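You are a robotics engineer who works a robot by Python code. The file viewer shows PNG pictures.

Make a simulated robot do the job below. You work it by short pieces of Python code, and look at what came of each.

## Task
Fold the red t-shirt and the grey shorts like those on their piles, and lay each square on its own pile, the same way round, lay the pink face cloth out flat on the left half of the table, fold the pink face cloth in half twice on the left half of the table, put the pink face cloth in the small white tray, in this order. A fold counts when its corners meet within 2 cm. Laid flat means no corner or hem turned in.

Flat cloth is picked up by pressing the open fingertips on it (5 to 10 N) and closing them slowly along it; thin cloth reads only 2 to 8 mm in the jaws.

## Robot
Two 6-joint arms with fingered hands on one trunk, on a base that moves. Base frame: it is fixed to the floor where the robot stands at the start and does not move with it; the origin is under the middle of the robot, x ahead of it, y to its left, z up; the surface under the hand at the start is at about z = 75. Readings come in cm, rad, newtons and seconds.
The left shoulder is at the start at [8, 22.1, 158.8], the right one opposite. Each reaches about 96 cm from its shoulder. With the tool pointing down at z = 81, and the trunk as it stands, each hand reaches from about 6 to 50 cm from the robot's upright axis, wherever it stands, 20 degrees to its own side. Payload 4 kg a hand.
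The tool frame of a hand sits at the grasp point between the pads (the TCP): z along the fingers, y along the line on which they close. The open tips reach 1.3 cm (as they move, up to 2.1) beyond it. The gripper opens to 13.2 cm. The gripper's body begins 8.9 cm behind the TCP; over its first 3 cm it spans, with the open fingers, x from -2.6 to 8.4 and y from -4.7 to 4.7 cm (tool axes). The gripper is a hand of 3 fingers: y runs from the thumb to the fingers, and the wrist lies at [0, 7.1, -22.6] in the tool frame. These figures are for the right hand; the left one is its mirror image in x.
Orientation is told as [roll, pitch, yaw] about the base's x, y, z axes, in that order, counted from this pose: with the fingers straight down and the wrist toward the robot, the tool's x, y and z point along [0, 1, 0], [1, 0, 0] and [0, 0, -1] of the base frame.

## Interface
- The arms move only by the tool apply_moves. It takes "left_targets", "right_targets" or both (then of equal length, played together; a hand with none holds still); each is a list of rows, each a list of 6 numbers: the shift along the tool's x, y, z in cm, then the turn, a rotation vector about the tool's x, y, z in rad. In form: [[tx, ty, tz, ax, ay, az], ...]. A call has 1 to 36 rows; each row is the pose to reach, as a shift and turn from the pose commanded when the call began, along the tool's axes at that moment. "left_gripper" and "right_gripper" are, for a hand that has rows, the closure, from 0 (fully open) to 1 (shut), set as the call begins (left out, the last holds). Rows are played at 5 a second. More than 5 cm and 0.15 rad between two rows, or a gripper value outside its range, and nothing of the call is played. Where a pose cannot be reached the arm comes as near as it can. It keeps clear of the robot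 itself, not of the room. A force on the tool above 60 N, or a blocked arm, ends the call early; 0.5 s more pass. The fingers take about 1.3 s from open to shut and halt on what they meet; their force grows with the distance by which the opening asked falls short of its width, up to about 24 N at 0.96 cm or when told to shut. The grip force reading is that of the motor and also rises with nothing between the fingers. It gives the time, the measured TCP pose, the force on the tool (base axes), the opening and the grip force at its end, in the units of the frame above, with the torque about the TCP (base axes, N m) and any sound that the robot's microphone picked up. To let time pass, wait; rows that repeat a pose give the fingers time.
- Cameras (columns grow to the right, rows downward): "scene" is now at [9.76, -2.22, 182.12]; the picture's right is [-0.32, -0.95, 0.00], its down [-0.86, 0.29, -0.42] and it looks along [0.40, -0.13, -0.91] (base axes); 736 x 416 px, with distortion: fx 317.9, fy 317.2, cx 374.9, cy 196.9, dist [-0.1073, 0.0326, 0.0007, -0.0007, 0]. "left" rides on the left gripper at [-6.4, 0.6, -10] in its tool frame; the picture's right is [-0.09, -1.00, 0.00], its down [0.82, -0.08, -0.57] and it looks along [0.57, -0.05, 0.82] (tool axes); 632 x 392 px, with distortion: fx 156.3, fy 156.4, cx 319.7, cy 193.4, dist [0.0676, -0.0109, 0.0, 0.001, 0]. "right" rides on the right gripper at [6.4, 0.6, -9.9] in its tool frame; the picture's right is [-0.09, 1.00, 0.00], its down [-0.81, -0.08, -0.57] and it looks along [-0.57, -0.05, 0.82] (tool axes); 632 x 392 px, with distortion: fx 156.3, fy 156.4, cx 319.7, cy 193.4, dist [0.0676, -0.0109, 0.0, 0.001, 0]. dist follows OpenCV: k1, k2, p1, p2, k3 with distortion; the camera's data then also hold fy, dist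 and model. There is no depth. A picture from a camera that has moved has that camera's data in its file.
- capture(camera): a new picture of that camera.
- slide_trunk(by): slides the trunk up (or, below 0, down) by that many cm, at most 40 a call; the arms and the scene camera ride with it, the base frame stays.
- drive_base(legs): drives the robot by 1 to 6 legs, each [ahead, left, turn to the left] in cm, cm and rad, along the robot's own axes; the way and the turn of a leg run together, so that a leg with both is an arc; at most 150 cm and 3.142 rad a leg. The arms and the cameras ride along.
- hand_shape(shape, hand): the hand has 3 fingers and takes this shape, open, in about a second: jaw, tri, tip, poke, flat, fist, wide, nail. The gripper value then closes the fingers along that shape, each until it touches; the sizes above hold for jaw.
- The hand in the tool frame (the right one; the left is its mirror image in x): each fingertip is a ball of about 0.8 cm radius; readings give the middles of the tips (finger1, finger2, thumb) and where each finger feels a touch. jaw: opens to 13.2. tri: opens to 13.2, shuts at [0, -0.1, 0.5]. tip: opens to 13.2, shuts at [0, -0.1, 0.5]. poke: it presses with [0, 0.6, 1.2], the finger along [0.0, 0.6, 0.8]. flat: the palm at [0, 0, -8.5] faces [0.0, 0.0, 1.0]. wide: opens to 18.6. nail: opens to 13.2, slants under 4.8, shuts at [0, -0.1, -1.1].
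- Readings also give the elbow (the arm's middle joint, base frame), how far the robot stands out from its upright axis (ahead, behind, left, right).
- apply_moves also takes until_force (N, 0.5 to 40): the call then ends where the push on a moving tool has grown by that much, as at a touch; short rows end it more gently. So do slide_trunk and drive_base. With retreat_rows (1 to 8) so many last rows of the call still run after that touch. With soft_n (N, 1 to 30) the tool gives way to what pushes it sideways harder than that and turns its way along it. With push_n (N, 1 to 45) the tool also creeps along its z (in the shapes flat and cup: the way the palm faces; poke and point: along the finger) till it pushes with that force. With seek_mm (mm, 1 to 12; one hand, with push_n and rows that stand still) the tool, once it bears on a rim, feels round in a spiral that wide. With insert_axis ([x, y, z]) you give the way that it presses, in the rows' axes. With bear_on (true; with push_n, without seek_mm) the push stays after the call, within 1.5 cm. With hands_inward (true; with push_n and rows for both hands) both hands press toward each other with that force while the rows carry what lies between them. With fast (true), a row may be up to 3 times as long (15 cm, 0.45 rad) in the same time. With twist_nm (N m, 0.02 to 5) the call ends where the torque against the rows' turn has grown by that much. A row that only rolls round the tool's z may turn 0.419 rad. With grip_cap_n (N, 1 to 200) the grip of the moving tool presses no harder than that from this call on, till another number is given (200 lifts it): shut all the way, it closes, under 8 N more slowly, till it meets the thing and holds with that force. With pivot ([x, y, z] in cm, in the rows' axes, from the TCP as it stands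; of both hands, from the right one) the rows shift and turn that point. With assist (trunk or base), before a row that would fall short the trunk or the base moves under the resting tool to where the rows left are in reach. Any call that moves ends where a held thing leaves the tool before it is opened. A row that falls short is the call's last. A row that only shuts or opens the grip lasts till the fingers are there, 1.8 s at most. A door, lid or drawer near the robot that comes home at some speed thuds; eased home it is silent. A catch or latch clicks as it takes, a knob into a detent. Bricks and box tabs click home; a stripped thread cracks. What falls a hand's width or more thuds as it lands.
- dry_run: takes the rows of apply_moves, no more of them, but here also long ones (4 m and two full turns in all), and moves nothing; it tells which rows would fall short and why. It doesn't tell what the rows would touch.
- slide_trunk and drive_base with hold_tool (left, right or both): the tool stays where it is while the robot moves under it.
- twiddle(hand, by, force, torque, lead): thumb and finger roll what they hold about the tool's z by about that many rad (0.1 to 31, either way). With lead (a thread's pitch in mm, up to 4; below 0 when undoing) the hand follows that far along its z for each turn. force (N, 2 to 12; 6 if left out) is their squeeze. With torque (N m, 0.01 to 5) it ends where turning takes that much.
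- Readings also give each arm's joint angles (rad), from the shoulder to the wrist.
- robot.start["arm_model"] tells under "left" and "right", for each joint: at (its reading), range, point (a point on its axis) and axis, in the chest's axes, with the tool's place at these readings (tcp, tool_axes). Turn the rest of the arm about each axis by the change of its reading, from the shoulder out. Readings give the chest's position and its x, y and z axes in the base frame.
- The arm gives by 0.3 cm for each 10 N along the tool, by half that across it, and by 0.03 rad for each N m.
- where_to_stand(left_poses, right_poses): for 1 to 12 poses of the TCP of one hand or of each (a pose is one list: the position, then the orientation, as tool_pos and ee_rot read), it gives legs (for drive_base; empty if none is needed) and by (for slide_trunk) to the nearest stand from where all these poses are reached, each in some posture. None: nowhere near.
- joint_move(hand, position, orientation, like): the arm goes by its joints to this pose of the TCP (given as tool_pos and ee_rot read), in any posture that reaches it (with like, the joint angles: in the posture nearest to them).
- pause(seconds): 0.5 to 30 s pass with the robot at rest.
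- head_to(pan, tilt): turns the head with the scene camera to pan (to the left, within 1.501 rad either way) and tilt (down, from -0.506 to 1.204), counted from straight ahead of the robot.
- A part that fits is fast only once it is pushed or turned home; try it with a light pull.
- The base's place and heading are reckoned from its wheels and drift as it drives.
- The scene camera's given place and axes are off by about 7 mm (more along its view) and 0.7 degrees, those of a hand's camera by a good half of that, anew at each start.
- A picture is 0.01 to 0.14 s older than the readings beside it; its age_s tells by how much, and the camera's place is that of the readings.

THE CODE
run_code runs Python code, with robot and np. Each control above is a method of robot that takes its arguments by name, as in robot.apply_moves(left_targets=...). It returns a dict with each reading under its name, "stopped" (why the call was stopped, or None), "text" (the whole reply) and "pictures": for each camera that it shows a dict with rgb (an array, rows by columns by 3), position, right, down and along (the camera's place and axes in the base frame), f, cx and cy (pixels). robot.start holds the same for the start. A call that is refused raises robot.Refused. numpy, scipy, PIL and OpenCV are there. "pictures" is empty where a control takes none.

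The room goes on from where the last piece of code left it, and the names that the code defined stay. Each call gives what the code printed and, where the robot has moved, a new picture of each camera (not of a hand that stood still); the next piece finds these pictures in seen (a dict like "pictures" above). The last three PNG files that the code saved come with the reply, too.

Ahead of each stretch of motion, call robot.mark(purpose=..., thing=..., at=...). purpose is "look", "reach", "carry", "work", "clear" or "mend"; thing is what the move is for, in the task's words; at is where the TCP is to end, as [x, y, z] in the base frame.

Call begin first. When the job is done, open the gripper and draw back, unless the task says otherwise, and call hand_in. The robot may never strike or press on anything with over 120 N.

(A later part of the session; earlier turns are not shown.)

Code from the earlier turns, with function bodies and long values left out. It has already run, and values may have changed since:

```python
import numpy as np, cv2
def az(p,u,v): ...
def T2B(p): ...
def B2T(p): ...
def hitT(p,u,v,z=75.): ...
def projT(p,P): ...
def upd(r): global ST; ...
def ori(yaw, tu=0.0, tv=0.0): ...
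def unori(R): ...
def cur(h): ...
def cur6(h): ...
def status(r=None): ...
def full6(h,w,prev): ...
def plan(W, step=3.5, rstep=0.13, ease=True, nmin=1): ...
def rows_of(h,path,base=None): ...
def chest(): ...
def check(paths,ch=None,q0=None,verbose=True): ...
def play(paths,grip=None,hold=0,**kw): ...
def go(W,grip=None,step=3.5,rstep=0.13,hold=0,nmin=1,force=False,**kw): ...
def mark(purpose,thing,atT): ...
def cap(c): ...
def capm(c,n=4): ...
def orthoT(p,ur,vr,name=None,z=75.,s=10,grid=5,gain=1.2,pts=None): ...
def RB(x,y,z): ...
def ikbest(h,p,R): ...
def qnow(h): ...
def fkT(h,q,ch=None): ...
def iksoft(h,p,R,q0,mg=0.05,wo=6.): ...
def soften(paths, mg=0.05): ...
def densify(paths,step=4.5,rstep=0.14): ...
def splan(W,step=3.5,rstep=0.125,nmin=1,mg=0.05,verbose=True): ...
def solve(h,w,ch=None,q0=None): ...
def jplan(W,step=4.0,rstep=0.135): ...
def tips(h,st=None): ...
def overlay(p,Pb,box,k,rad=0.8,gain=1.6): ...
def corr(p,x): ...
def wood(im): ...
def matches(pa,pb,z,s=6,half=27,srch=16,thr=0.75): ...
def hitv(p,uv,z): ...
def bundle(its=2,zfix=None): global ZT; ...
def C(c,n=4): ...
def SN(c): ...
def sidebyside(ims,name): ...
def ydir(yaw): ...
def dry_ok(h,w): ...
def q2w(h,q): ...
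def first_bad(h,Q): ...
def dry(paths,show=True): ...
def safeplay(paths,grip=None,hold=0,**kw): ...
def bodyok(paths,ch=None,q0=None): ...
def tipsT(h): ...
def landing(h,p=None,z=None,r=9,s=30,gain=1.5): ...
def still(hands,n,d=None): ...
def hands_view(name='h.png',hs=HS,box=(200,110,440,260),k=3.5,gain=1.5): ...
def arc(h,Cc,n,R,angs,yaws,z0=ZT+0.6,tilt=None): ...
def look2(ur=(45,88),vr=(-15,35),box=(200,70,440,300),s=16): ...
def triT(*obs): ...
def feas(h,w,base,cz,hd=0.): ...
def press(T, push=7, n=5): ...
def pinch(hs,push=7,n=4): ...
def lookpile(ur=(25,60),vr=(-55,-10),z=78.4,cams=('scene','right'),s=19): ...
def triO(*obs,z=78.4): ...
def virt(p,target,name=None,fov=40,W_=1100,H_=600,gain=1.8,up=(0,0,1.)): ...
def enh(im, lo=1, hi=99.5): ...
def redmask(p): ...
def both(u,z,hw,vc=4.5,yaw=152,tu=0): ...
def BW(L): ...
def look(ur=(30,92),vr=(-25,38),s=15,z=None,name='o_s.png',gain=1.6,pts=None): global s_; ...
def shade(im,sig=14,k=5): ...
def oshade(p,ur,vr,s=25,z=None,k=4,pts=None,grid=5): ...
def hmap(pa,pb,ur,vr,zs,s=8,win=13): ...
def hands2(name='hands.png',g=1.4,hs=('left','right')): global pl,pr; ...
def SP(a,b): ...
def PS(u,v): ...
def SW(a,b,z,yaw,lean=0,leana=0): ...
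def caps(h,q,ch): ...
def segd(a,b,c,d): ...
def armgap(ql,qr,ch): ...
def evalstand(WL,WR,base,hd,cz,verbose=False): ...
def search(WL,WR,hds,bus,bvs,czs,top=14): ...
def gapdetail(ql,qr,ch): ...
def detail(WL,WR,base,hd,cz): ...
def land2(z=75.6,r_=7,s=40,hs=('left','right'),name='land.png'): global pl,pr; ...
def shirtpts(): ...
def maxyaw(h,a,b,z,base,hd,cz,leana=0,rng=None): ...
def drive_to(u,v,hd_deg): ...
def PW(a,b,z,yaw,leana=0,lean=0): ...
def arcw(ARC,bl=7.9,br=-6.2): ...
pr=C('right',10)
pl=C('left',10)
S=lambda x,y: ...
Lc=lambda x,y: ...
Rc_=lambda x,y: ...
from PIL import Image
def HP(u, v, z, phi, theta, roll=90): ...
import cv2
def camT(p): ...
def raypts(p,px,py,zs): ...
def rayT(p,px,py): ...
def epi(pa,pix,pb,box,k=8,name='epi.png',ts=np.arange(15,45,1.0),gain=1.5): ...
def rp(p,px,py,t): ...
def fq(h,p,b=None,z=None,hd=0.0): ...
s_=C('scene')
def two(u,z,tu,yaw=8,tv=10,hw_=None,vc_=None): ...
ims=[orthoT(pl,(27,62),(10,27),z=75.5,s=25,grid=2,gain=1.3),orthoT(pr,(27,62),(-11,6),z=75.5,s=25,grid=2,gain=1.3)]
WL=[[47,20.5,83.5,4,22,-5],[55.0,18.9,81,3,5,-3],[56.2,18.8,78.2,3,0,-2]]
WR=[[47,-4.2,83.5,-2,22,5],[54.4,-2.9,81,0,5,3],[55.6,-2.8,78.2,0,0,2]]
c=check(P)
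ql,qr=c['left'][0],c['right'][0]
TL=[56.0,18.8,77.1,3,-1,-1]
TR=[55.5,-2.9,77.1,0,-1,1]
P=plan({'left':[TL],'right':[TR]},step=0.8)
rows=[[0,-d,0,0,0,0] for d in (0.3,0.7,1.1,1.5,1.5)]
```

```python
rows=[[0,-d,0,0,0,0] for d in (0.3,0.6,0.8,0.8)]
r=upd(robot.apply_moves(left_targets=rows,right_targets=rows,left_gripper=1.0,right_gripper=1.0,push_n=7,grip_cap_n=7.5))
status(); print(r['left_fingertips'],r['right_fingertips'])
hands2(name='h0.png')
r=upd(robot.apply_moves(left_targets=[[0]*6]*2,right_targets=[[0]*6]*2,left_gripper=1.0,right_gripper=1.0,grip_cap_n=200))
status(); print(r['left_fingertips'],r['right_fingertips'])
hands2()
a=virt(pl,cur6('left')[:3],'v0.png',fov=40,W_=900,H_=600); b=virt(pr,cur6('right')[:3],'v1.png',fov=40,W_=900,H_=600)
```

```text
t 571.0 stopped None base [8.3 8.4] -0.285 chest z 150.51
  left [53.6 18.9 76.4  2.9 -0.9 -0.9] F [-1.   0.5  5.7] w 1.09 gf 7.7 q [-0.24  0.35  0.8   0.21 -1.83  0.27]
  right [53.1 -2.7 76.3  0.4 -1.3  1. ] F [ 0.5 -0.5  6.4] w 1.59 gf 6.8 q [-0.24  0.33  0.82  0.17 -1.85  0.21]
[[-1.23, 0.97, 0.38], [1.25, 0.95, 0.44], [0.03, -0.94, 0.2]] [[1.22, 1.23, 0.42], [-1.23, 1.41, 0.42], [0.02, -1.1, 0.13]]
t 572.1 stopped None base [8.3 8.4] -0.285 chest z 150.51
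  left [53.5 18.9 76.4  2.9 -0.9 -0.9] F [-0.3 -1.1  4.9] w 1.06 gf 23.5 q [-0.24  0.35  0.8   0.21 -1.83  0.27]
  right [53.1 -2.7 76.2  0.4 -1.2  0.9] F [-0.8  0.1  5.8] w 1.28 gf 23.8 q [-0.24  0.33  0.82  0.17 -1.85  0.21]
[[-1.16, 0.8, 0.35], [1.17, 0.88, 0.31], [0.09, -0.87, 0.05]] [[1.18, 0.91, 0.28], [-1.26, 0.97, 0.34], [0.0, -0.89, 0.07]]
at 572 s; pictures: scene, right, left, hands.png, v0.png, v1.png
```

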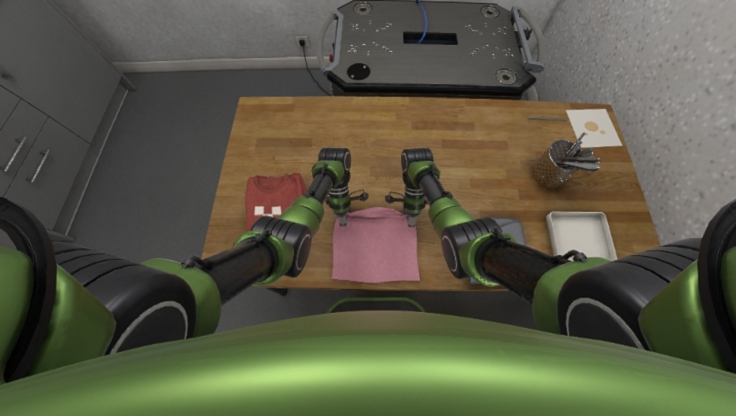

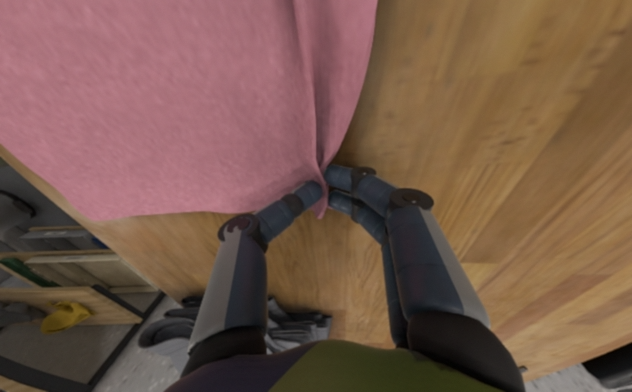

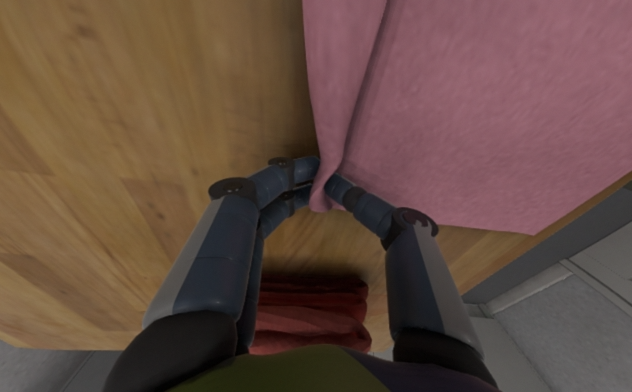

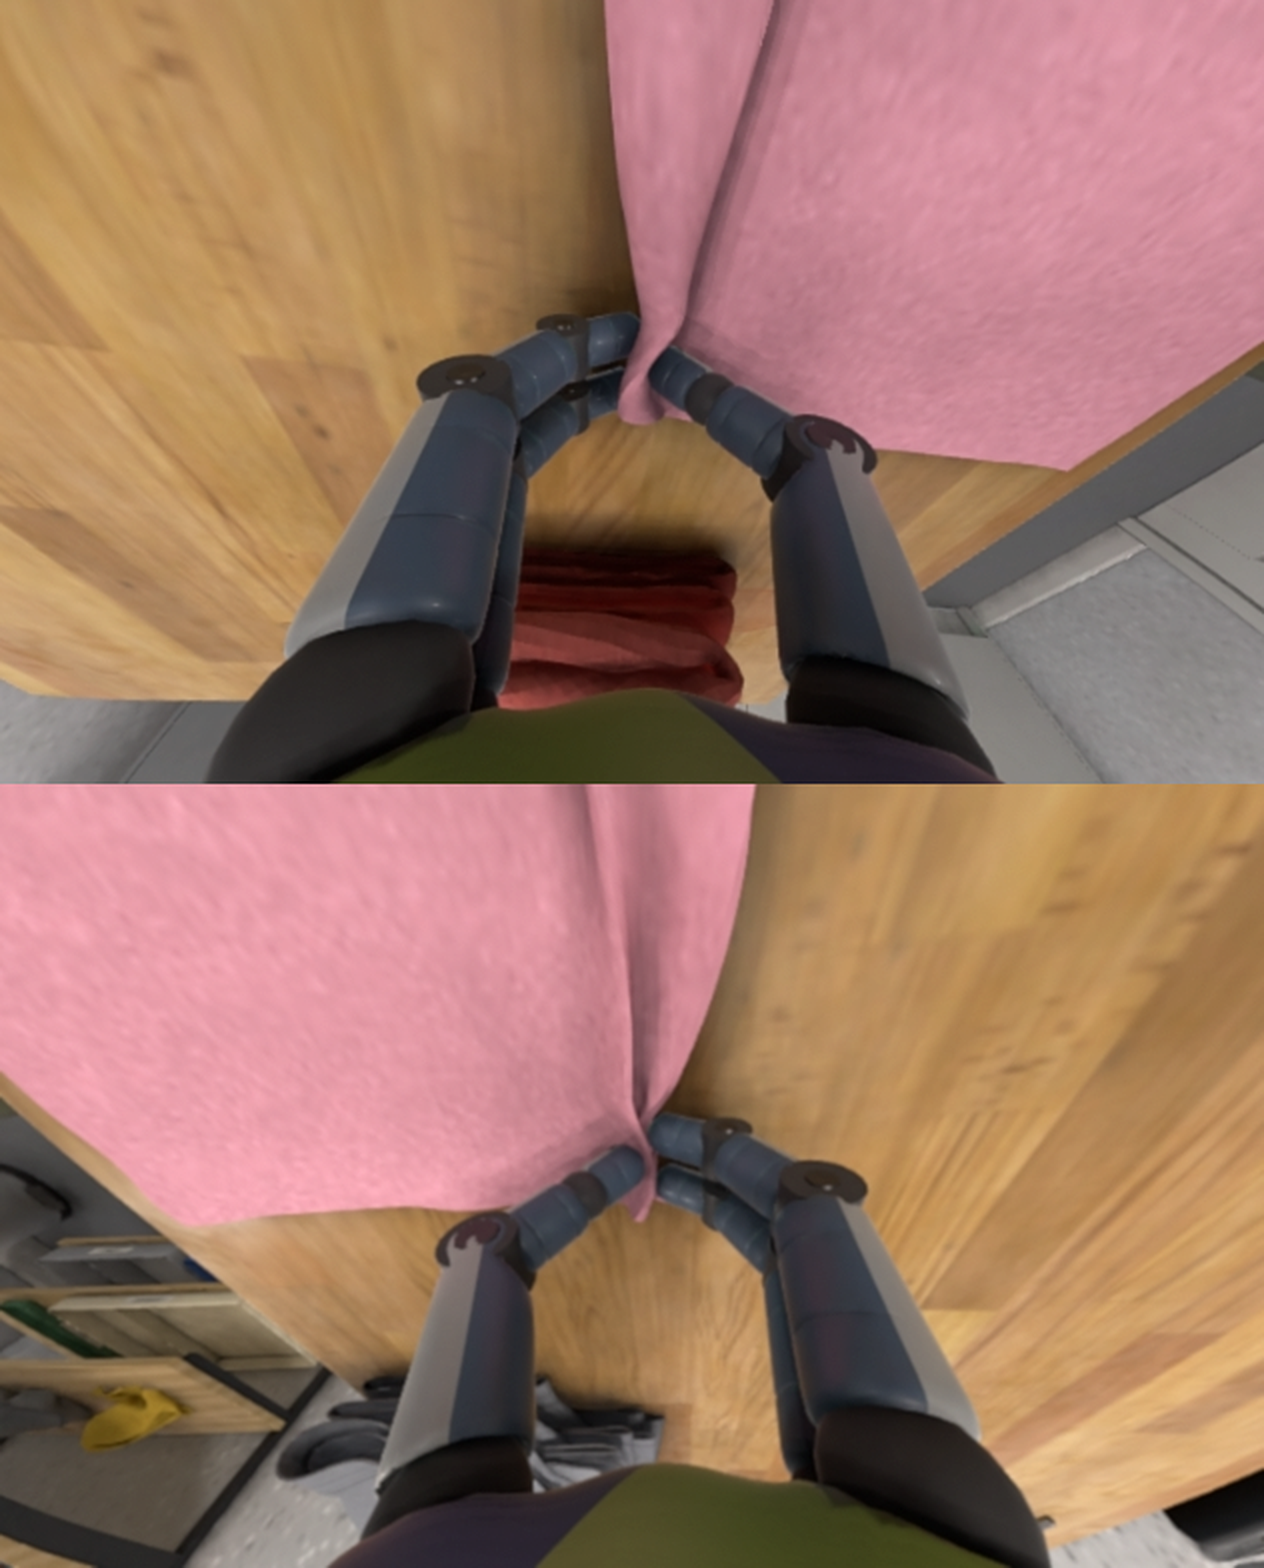

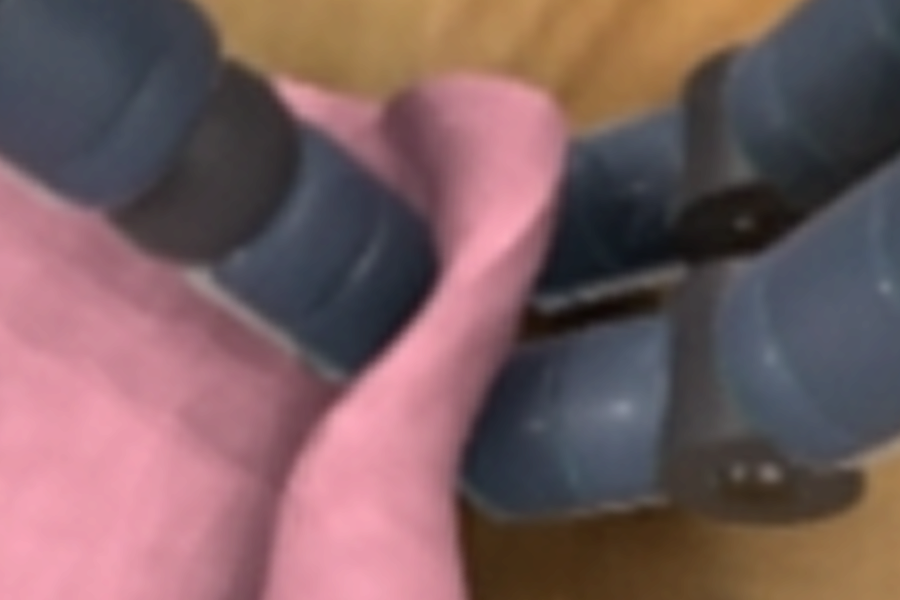

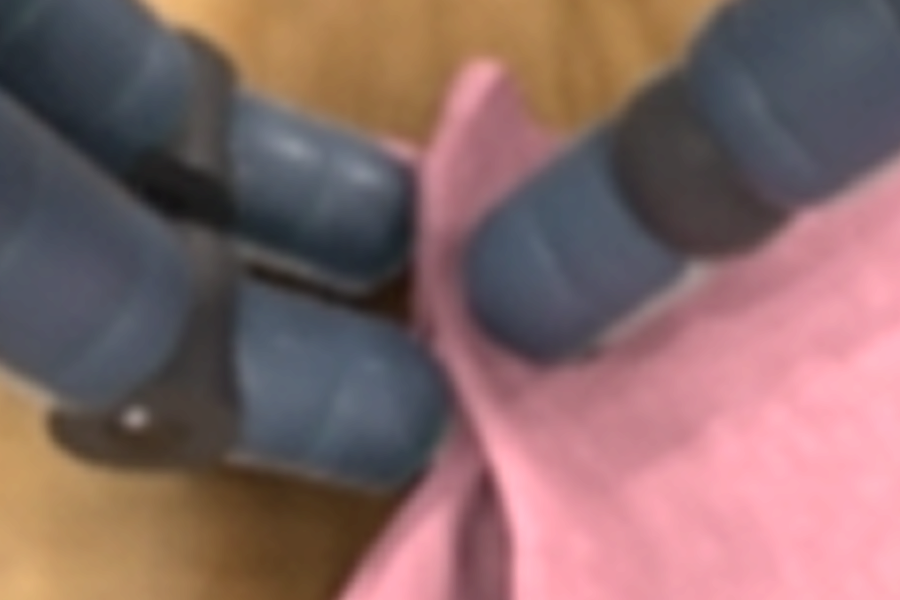

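```python
mark('work','pink face cloth',[38,8.3,78.5])
def F1(u,z,tu,dl=0.3): return [u+dl,18.95,z,3,tu,-2],[u-dl,-2.65,z,0,tu,2]
path=[(52.6,78.5,7),(50.8,81.3,19),(47,84,30)]
P=plan({'left':[F1(*p)[0] for p in path],'right':[F1(*p)[1] for p in path]},step=1.5)
c=check(P); print(bodyok(P))
r=safeplay(P)
status(); print(r['left_fingertips'],r['right_fingertips'])
hands2()
look((22,70),(-14,32),16,z=75.5)
```

```text
chk left n 9 err 0.01 margin [1.48 0.89 0.79 2.65 0.14 2.58] maxdq [0.03 0.09 0.18 0.02 0.04 0.02] |q5|min 1.65 elbow zmin 113 qend [-0.39 -0.26  1.77  0.13 -1.65  0.42]
 chk right n 9 err 0.01 margin [1.49 0.87 0.78 2.69 0.12 2.63] maxdq [0.03 0.1  0.19 0.01 0.05 0.02] |q5|min 1.66 elbow zmin 113 qend [-0.38 -0.28  1.78  0.1  -1.66  0.37]
True
t 574.5 stopped None base [8.3 8.4] -0.285 chest z 150.47
  left [47.3 18.9 83.8  2.9 30.3 -1.8] F [ 0.3 -0.6  0.4] w 0.95 gf 24.2 q [-0.39 -0.26  1.76  0.12 -1.63  0.42]
  right [46.7 -2.6 84.  -0.2 30.   1.7] F [-0.2  0.8 -0.1] w 1.01 gf 24.0 q [-0.39 -0.28  1.78  0.09 -1.65  0.38]
[[-1.2, 0.9, 0.4], [1.2, 0.88, 0.41], [0.09, -0.87, 0.05]] [[1.21, 0.81, 0.36], [-1.19, 0.74, 0.26], [0.01, -0.68, -0.04]]
at 574 s; pictures: scene, right, left, hands.png, o_s.png
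```

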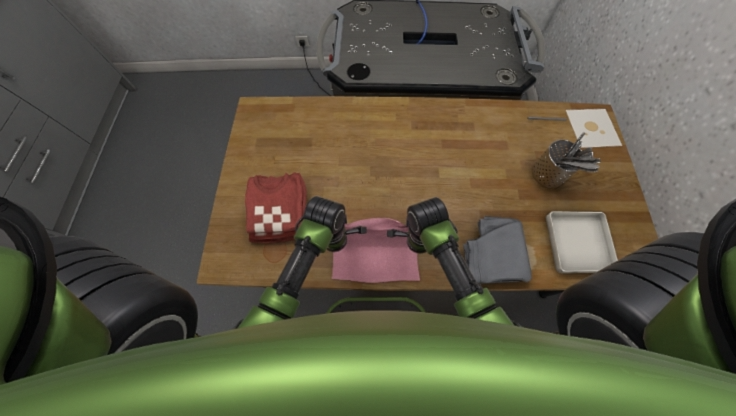

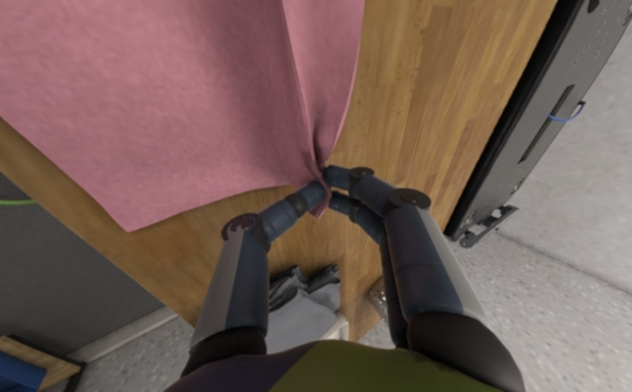

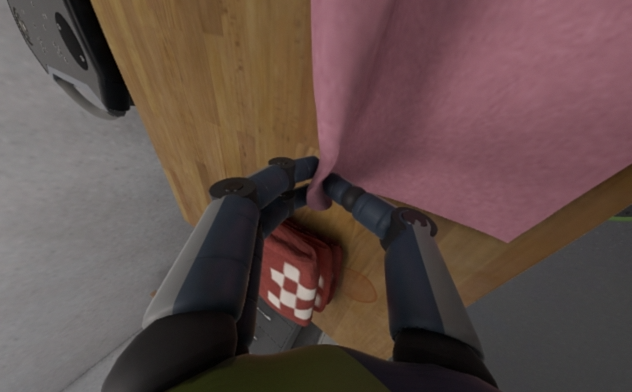

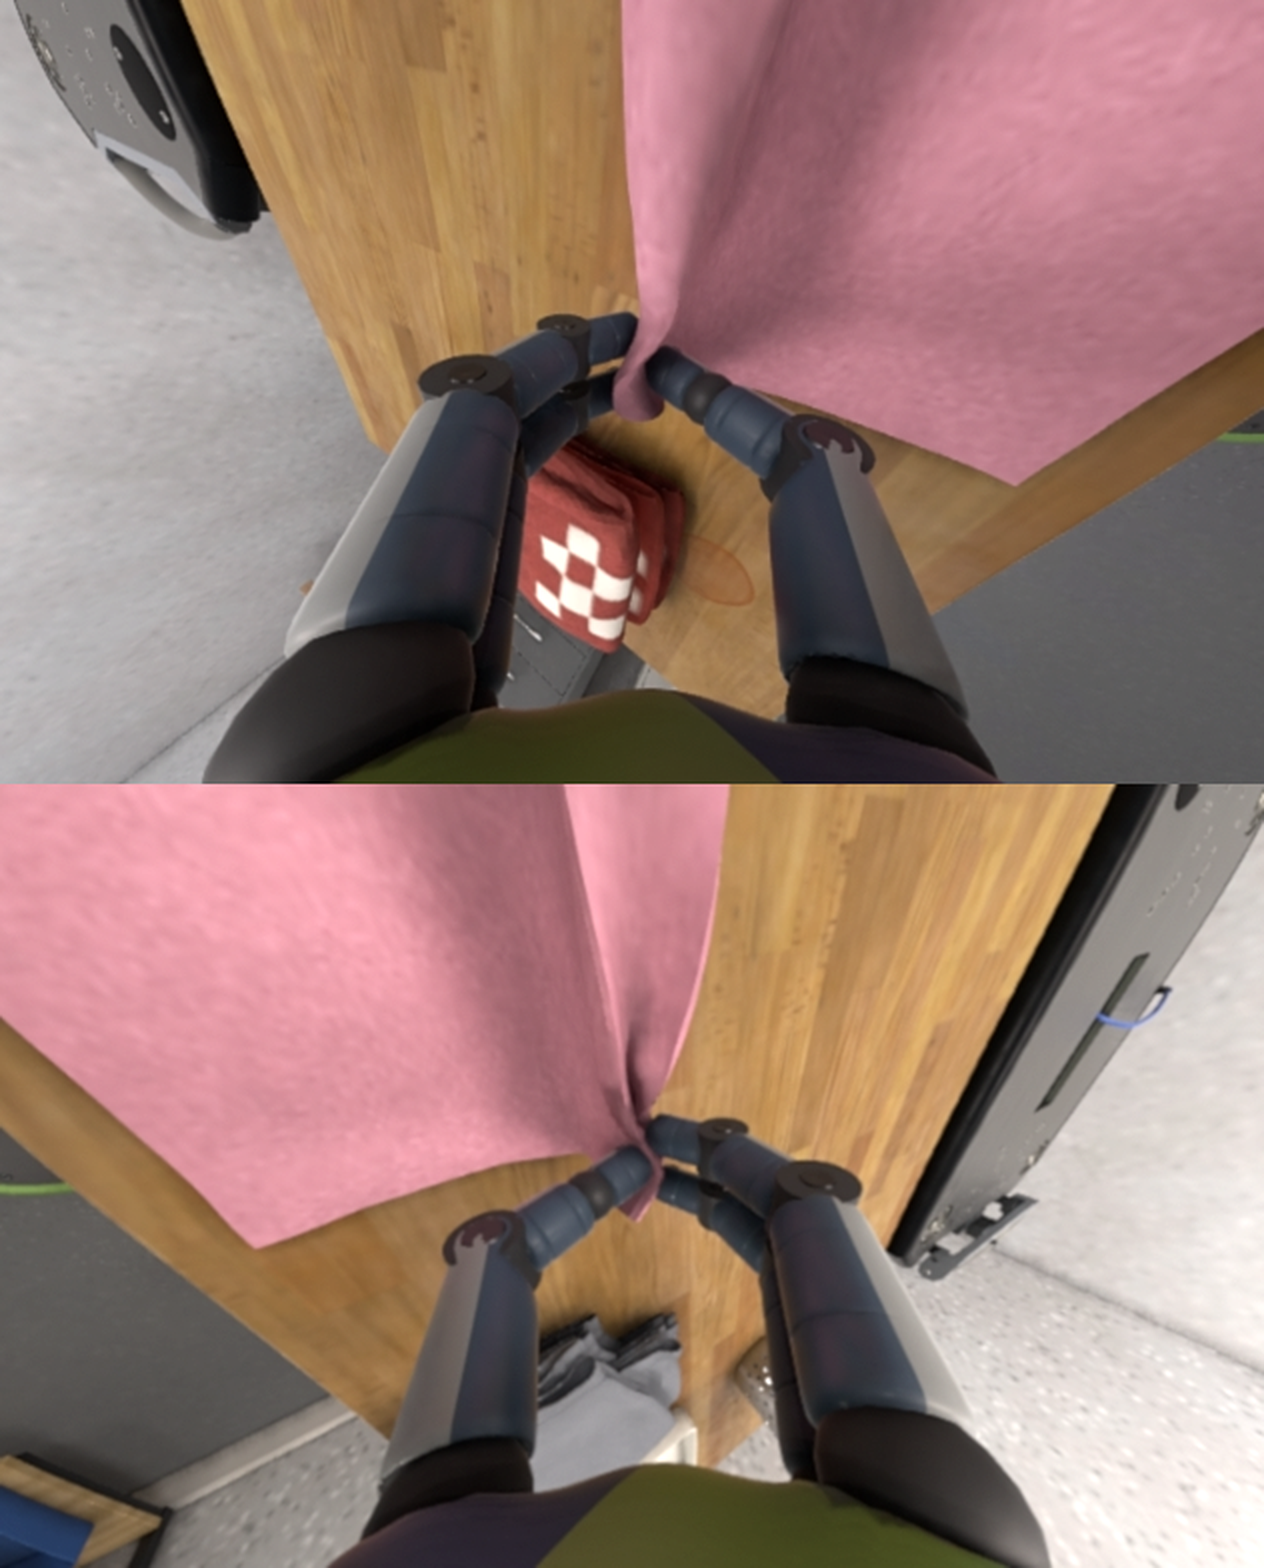

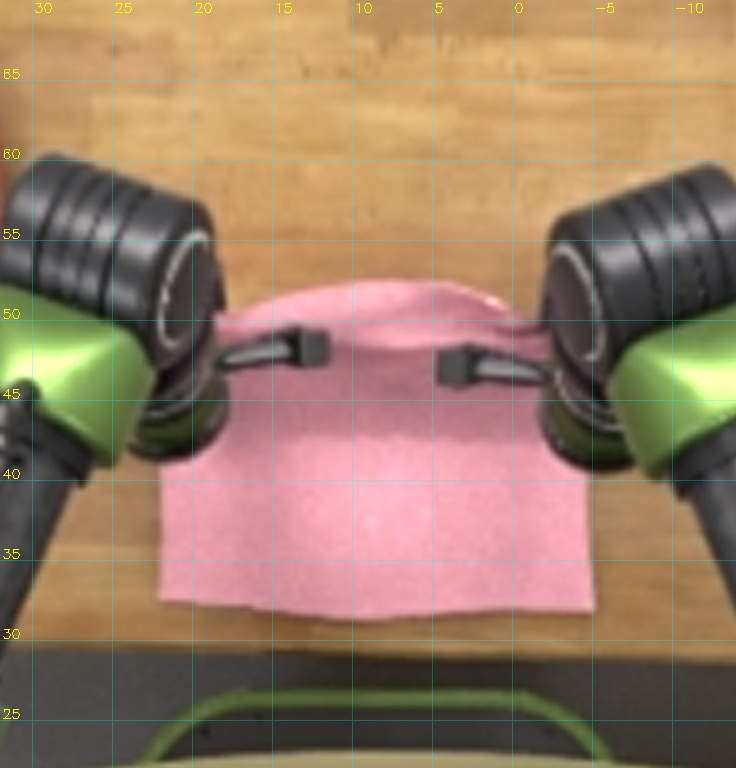

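```python
path=[(42.8,84.2,38),(39.6,82,44),(38.2,79.3,45)]
P=plan({'left':[F1(*p)[0] for p in path],'right':[F1(*p)[1] for p in path]},step=1.5)
c=check(P); print(bodyok(P))
r=safeplay(P)
status(); print(r['left_fingertips'],r['right_fingertips'])
hands2()
look((24,56),(-10,26),26,z=76)
```

```text
chk left n 10 err 0.02 margin [1.11 0.63 0.69 2.75 0.39 2.21] maxdq [0.06 0.05 0.04 0.02 0.08 0.06] |q5|min 1.11 elbow zmin 113 qend [-0.75 -0.52  1.74 -0.01 -1.11  0.79]
 chk right n 10 err 0.01 margin [1.11 0.61 0.68 2.77 0.37 2.24] maxdq [0.06 0.05 0.04 0.02 0.08 0.06] |q5|min 1.12 elbow zmin 114 qend [-0.76 -0.54  1.74 -0.04 -1.12  0.76]
True
t 576.9 stopped None base [8.3 8.4] -0.285 chest z 150.41
  left [38.5 18.9 79.4  3.3 45.  -1.6] F [ 0.4 -1.   0.1] w 0.91 gf 23.8 q [-0.75 -0.52  1.73 -0.01 -1.1   0.79]
  right [37.8 -2.7 79.1 -0.2 45.1  1.8] F [0.1 1.  0.3] w 1.01 gf 23.4 q [-0.76 -0.53  1.73 -0.04 -1.11  0.76]
[[-1.2, 0.9, 0.4], [1.2, 0.88, 0.41], [-0.02, -0.79, 0.09]] [[1.21, 0.81, 0.36], [-1.19, 0.74, 0.26], [-0.01, -0.58, -0.07]]
at 577 s; pictures: scene, right, left, hands.png, o_s.png
```

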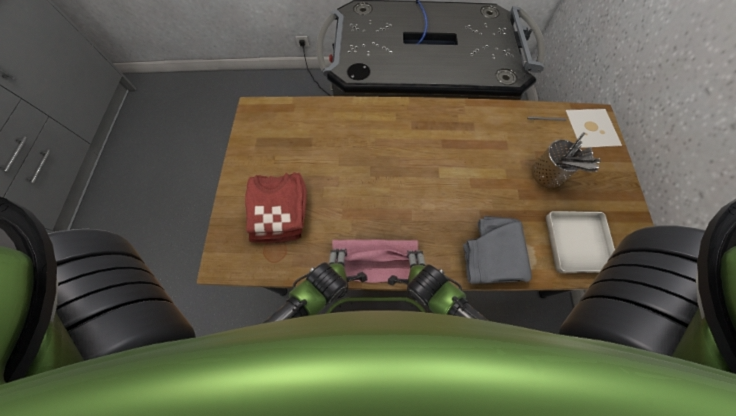

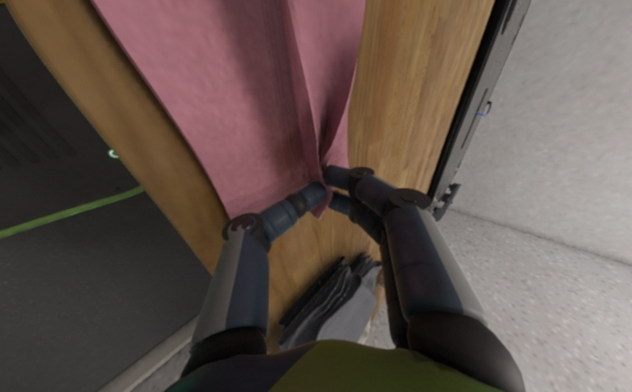

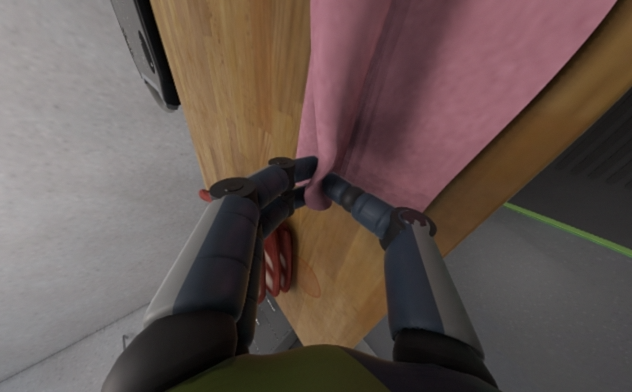

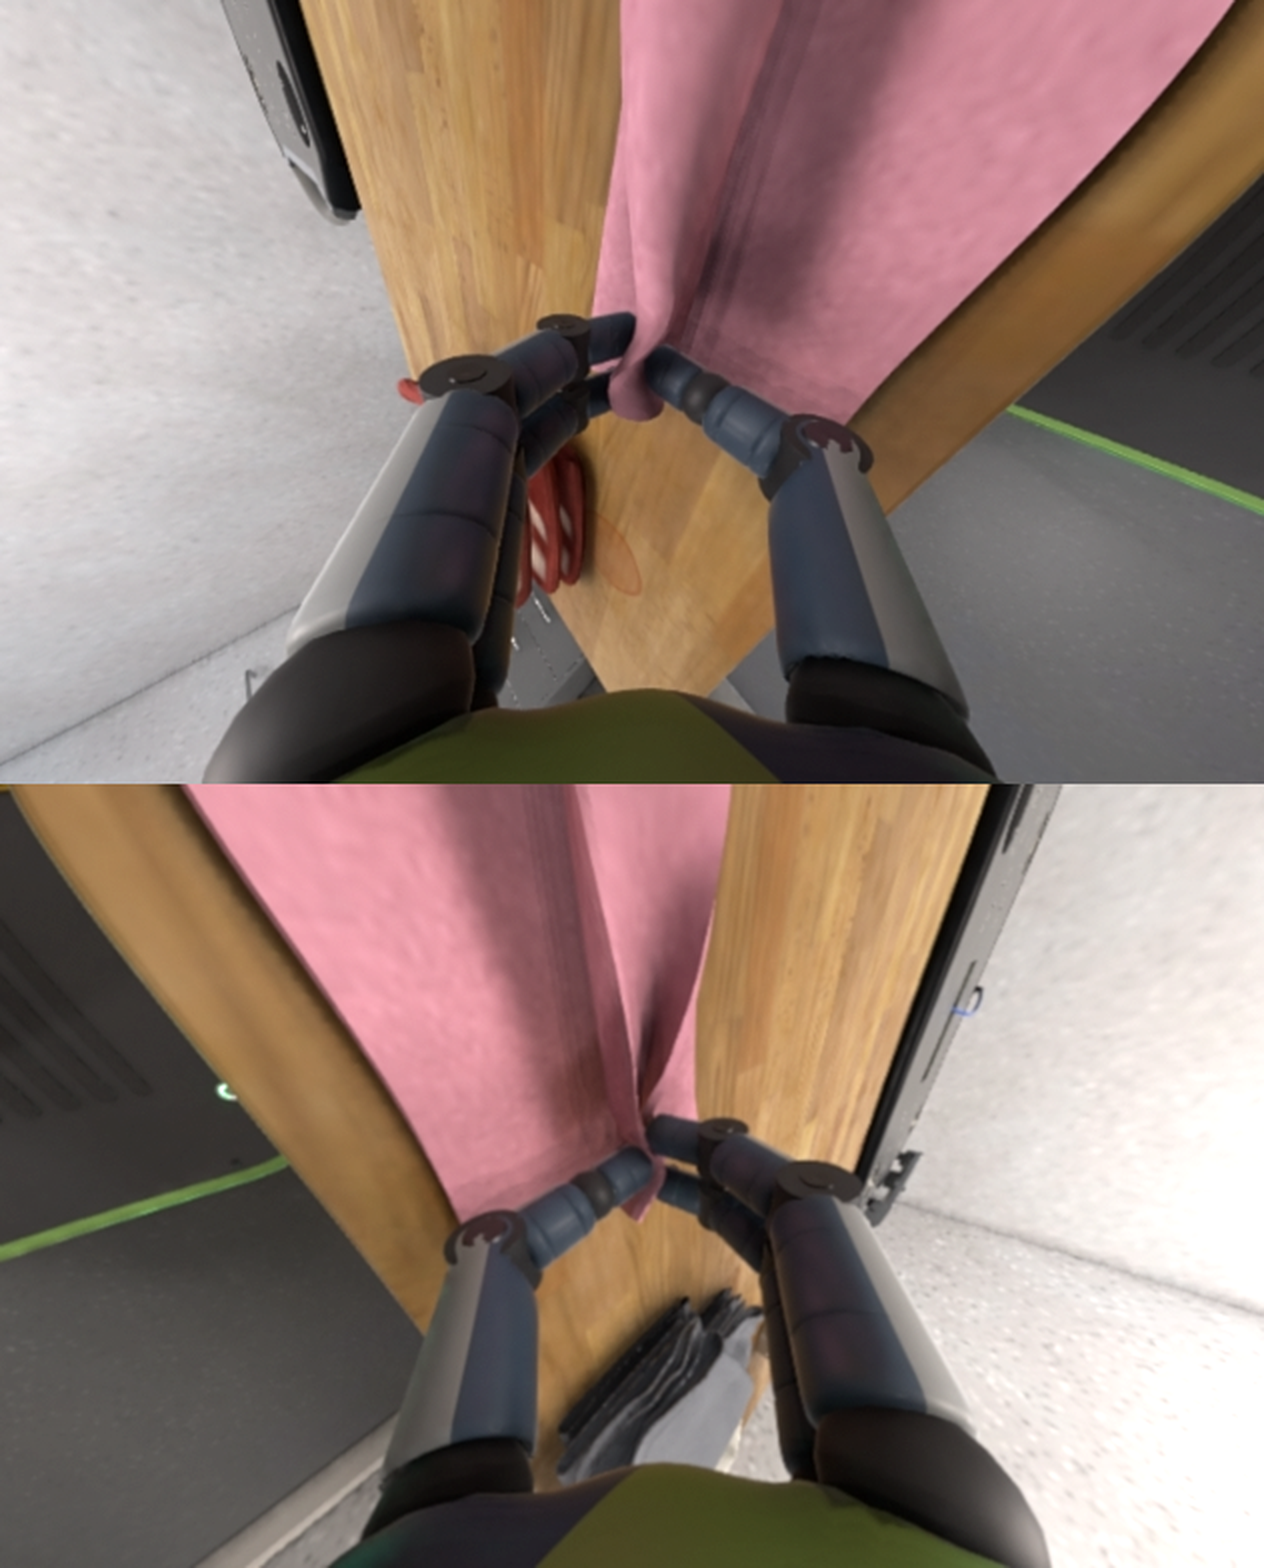

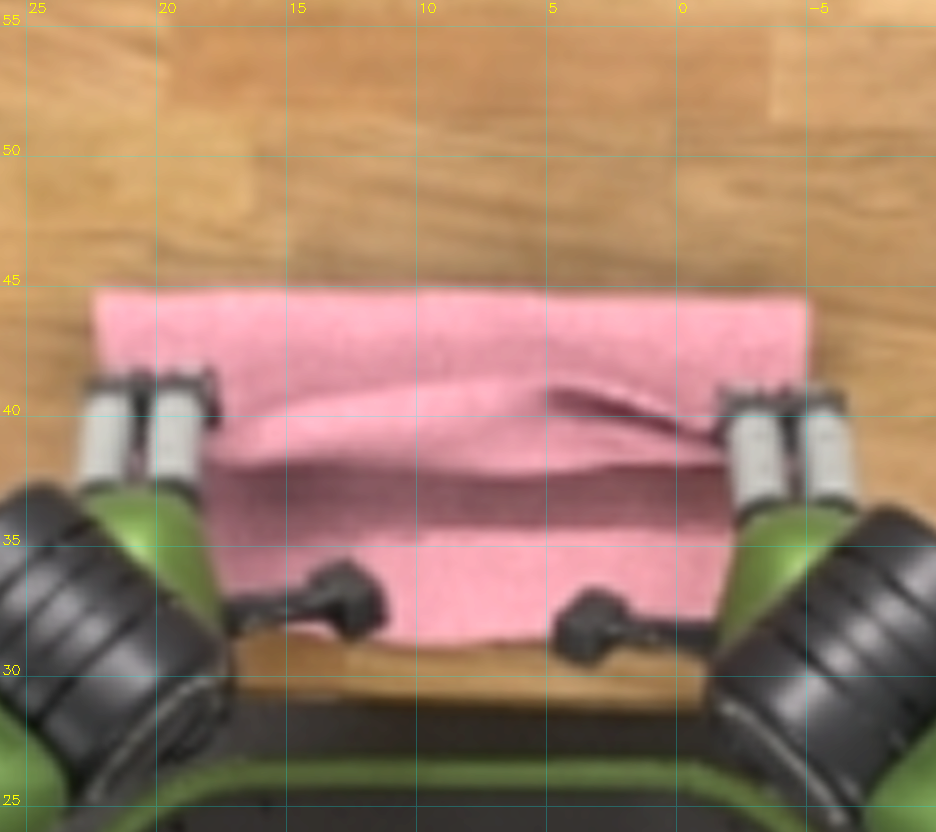

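```python
P=plan({'left':[[38.5,18.95,77.8,3,44,-2]],'right':[[37.9,-2.7,77.8,0,44,2]]},step=0.8)
r=safeplay(P)
mark('clear','pink face cloth',[28,8.3,84])
rows=[[0,d,0,0,0,0] for d in (0.5,1.1,1.5,1.5)]
r=upd(robot.apply_moves(left_targets=rows,right_targets=rows,left_gripper=0.72,right_gripper=0.72))
status(); print(tipsT('left'),tipsT('right'))
hands2()
look((24,56),(-10,26),26,z=76)
```

```text
t 580.3 stopped None base [8.3 8.4] -0.285 chest z 150.41
  left [39.5 19.1 78.8  2.9 43.8 -2.5] F [-0.8 -0.5  0.6] w 3.72 gf 0.0 q [-0.68 -0.49  1.7   0.02 -1.11  0.69]
  right [39.3 -2.7 78.8  0.  43.9  2. ] F [0. 0. 0.] w 3.84 gf 0.1 q [-0.69 -0.5   1.71 -0.02 -1.13  0.68]
[[41.70592667 17.99674341 80.20624619]
 [41.77279514 20.37032301 80.14183769]
 [37.80554532 18.81083827 76.56552168]] [[41.53202588 -1.50887196 80.46108994]
 [41.56195728 -3.90621912 80.34433927]
 [37.57602826 -2.62939556 76.56197342]]
at 580 s; pictures: scene, right, left, hands.png, o_s.png
```

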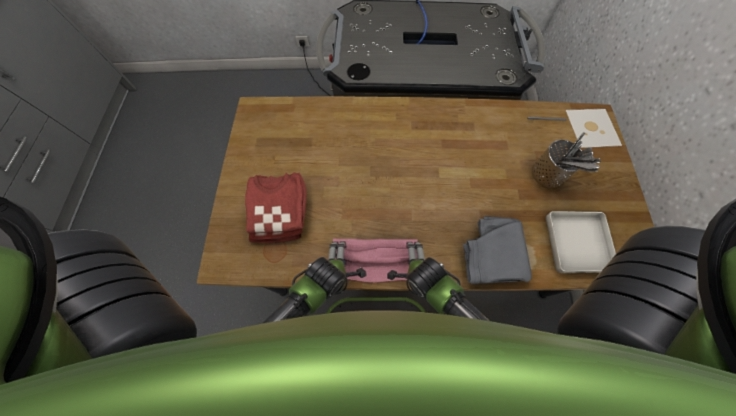

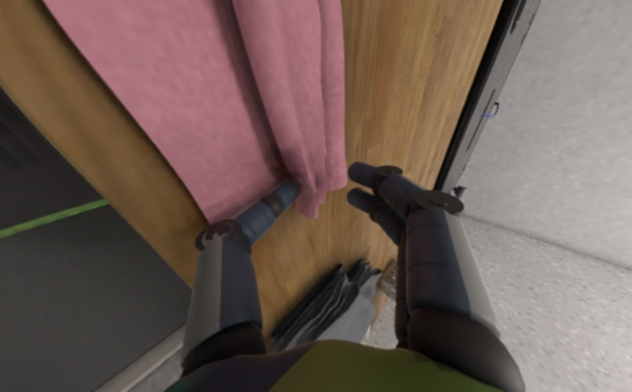

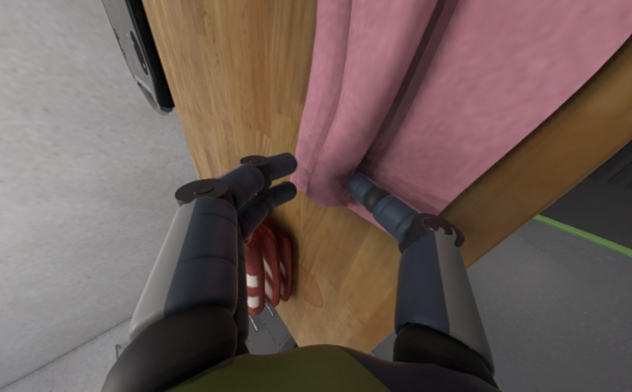

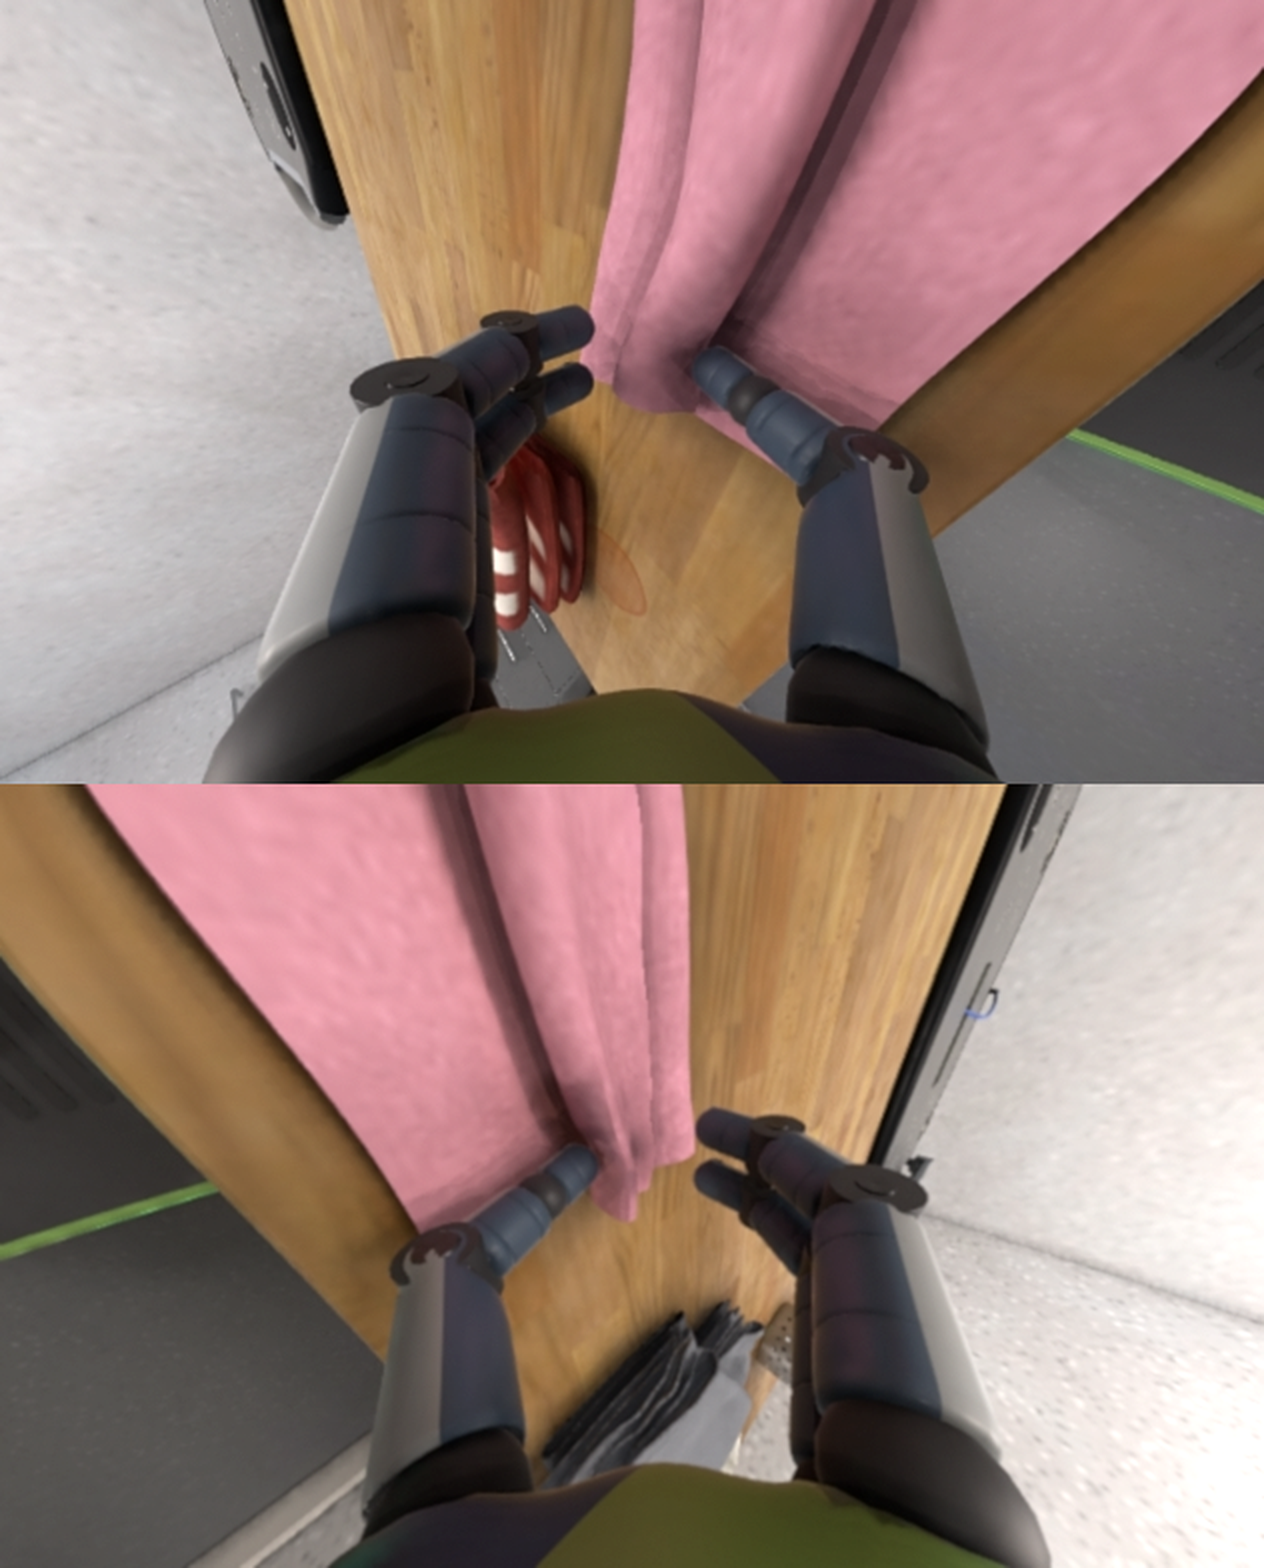

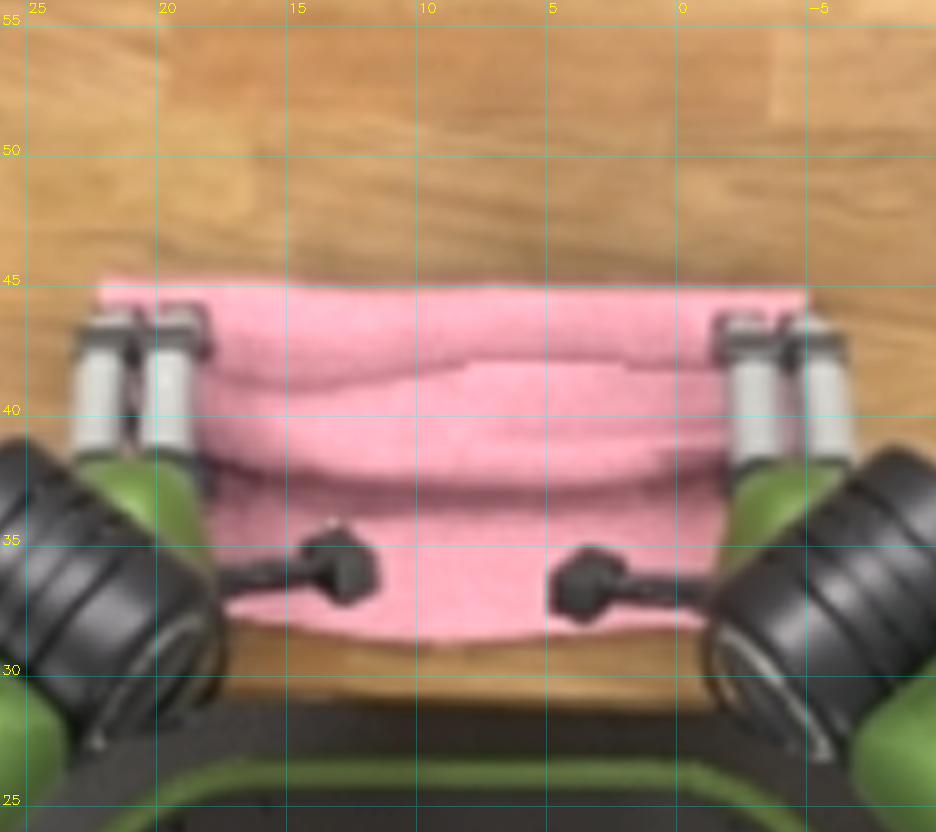

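```python
print(camT(pl),camT(pr),camT(s_))
def prof(p,v,z,us):
    out=[]
    for u in us:
        q=np.ravel(projT(p,np.array([u,v,z])))
        if np.isnan(q).any() or not(0<=q[0]<p['rgb'].shape[1]-1 and 0<=q[1]<p['rgb'].shape[0]-1): out.append(np.nan); continue
        out.append(cv2.getRectSubPix(p['rgb'].astype(np.float32),(1,1),(float(q[0]),float(q[1])))[0,0,0])
    return np.array(out)
rows=[]
for z in [76.5,77.5]:
    ims=[orthoT(s_,(33,48),(10,25),z=z,s=32,grid=1,gain=1.3),orthoT(pl,(33,48),(10,25),z=z,s=32,grid=1,gain=1.5),orthoT(pr,(33,48),(-8,7),z=z,s=32,grid=1,gain=1.3),orthoT(s_,(33,48),(-8,7),z=z,s=32,grid=1,gain=1.3)]
    rows.append(np.hstack(ims))
Image.fromarray(np.vstack(rows)).save('sbs.png')
```

```text
[33.18803868 13.49694252 87.0448723 ] [32.13346866  3.654218   86.55199033] [ 16.96773512   8.5494473  175.01244641]
at 580 s; pictures: sbs.png
```

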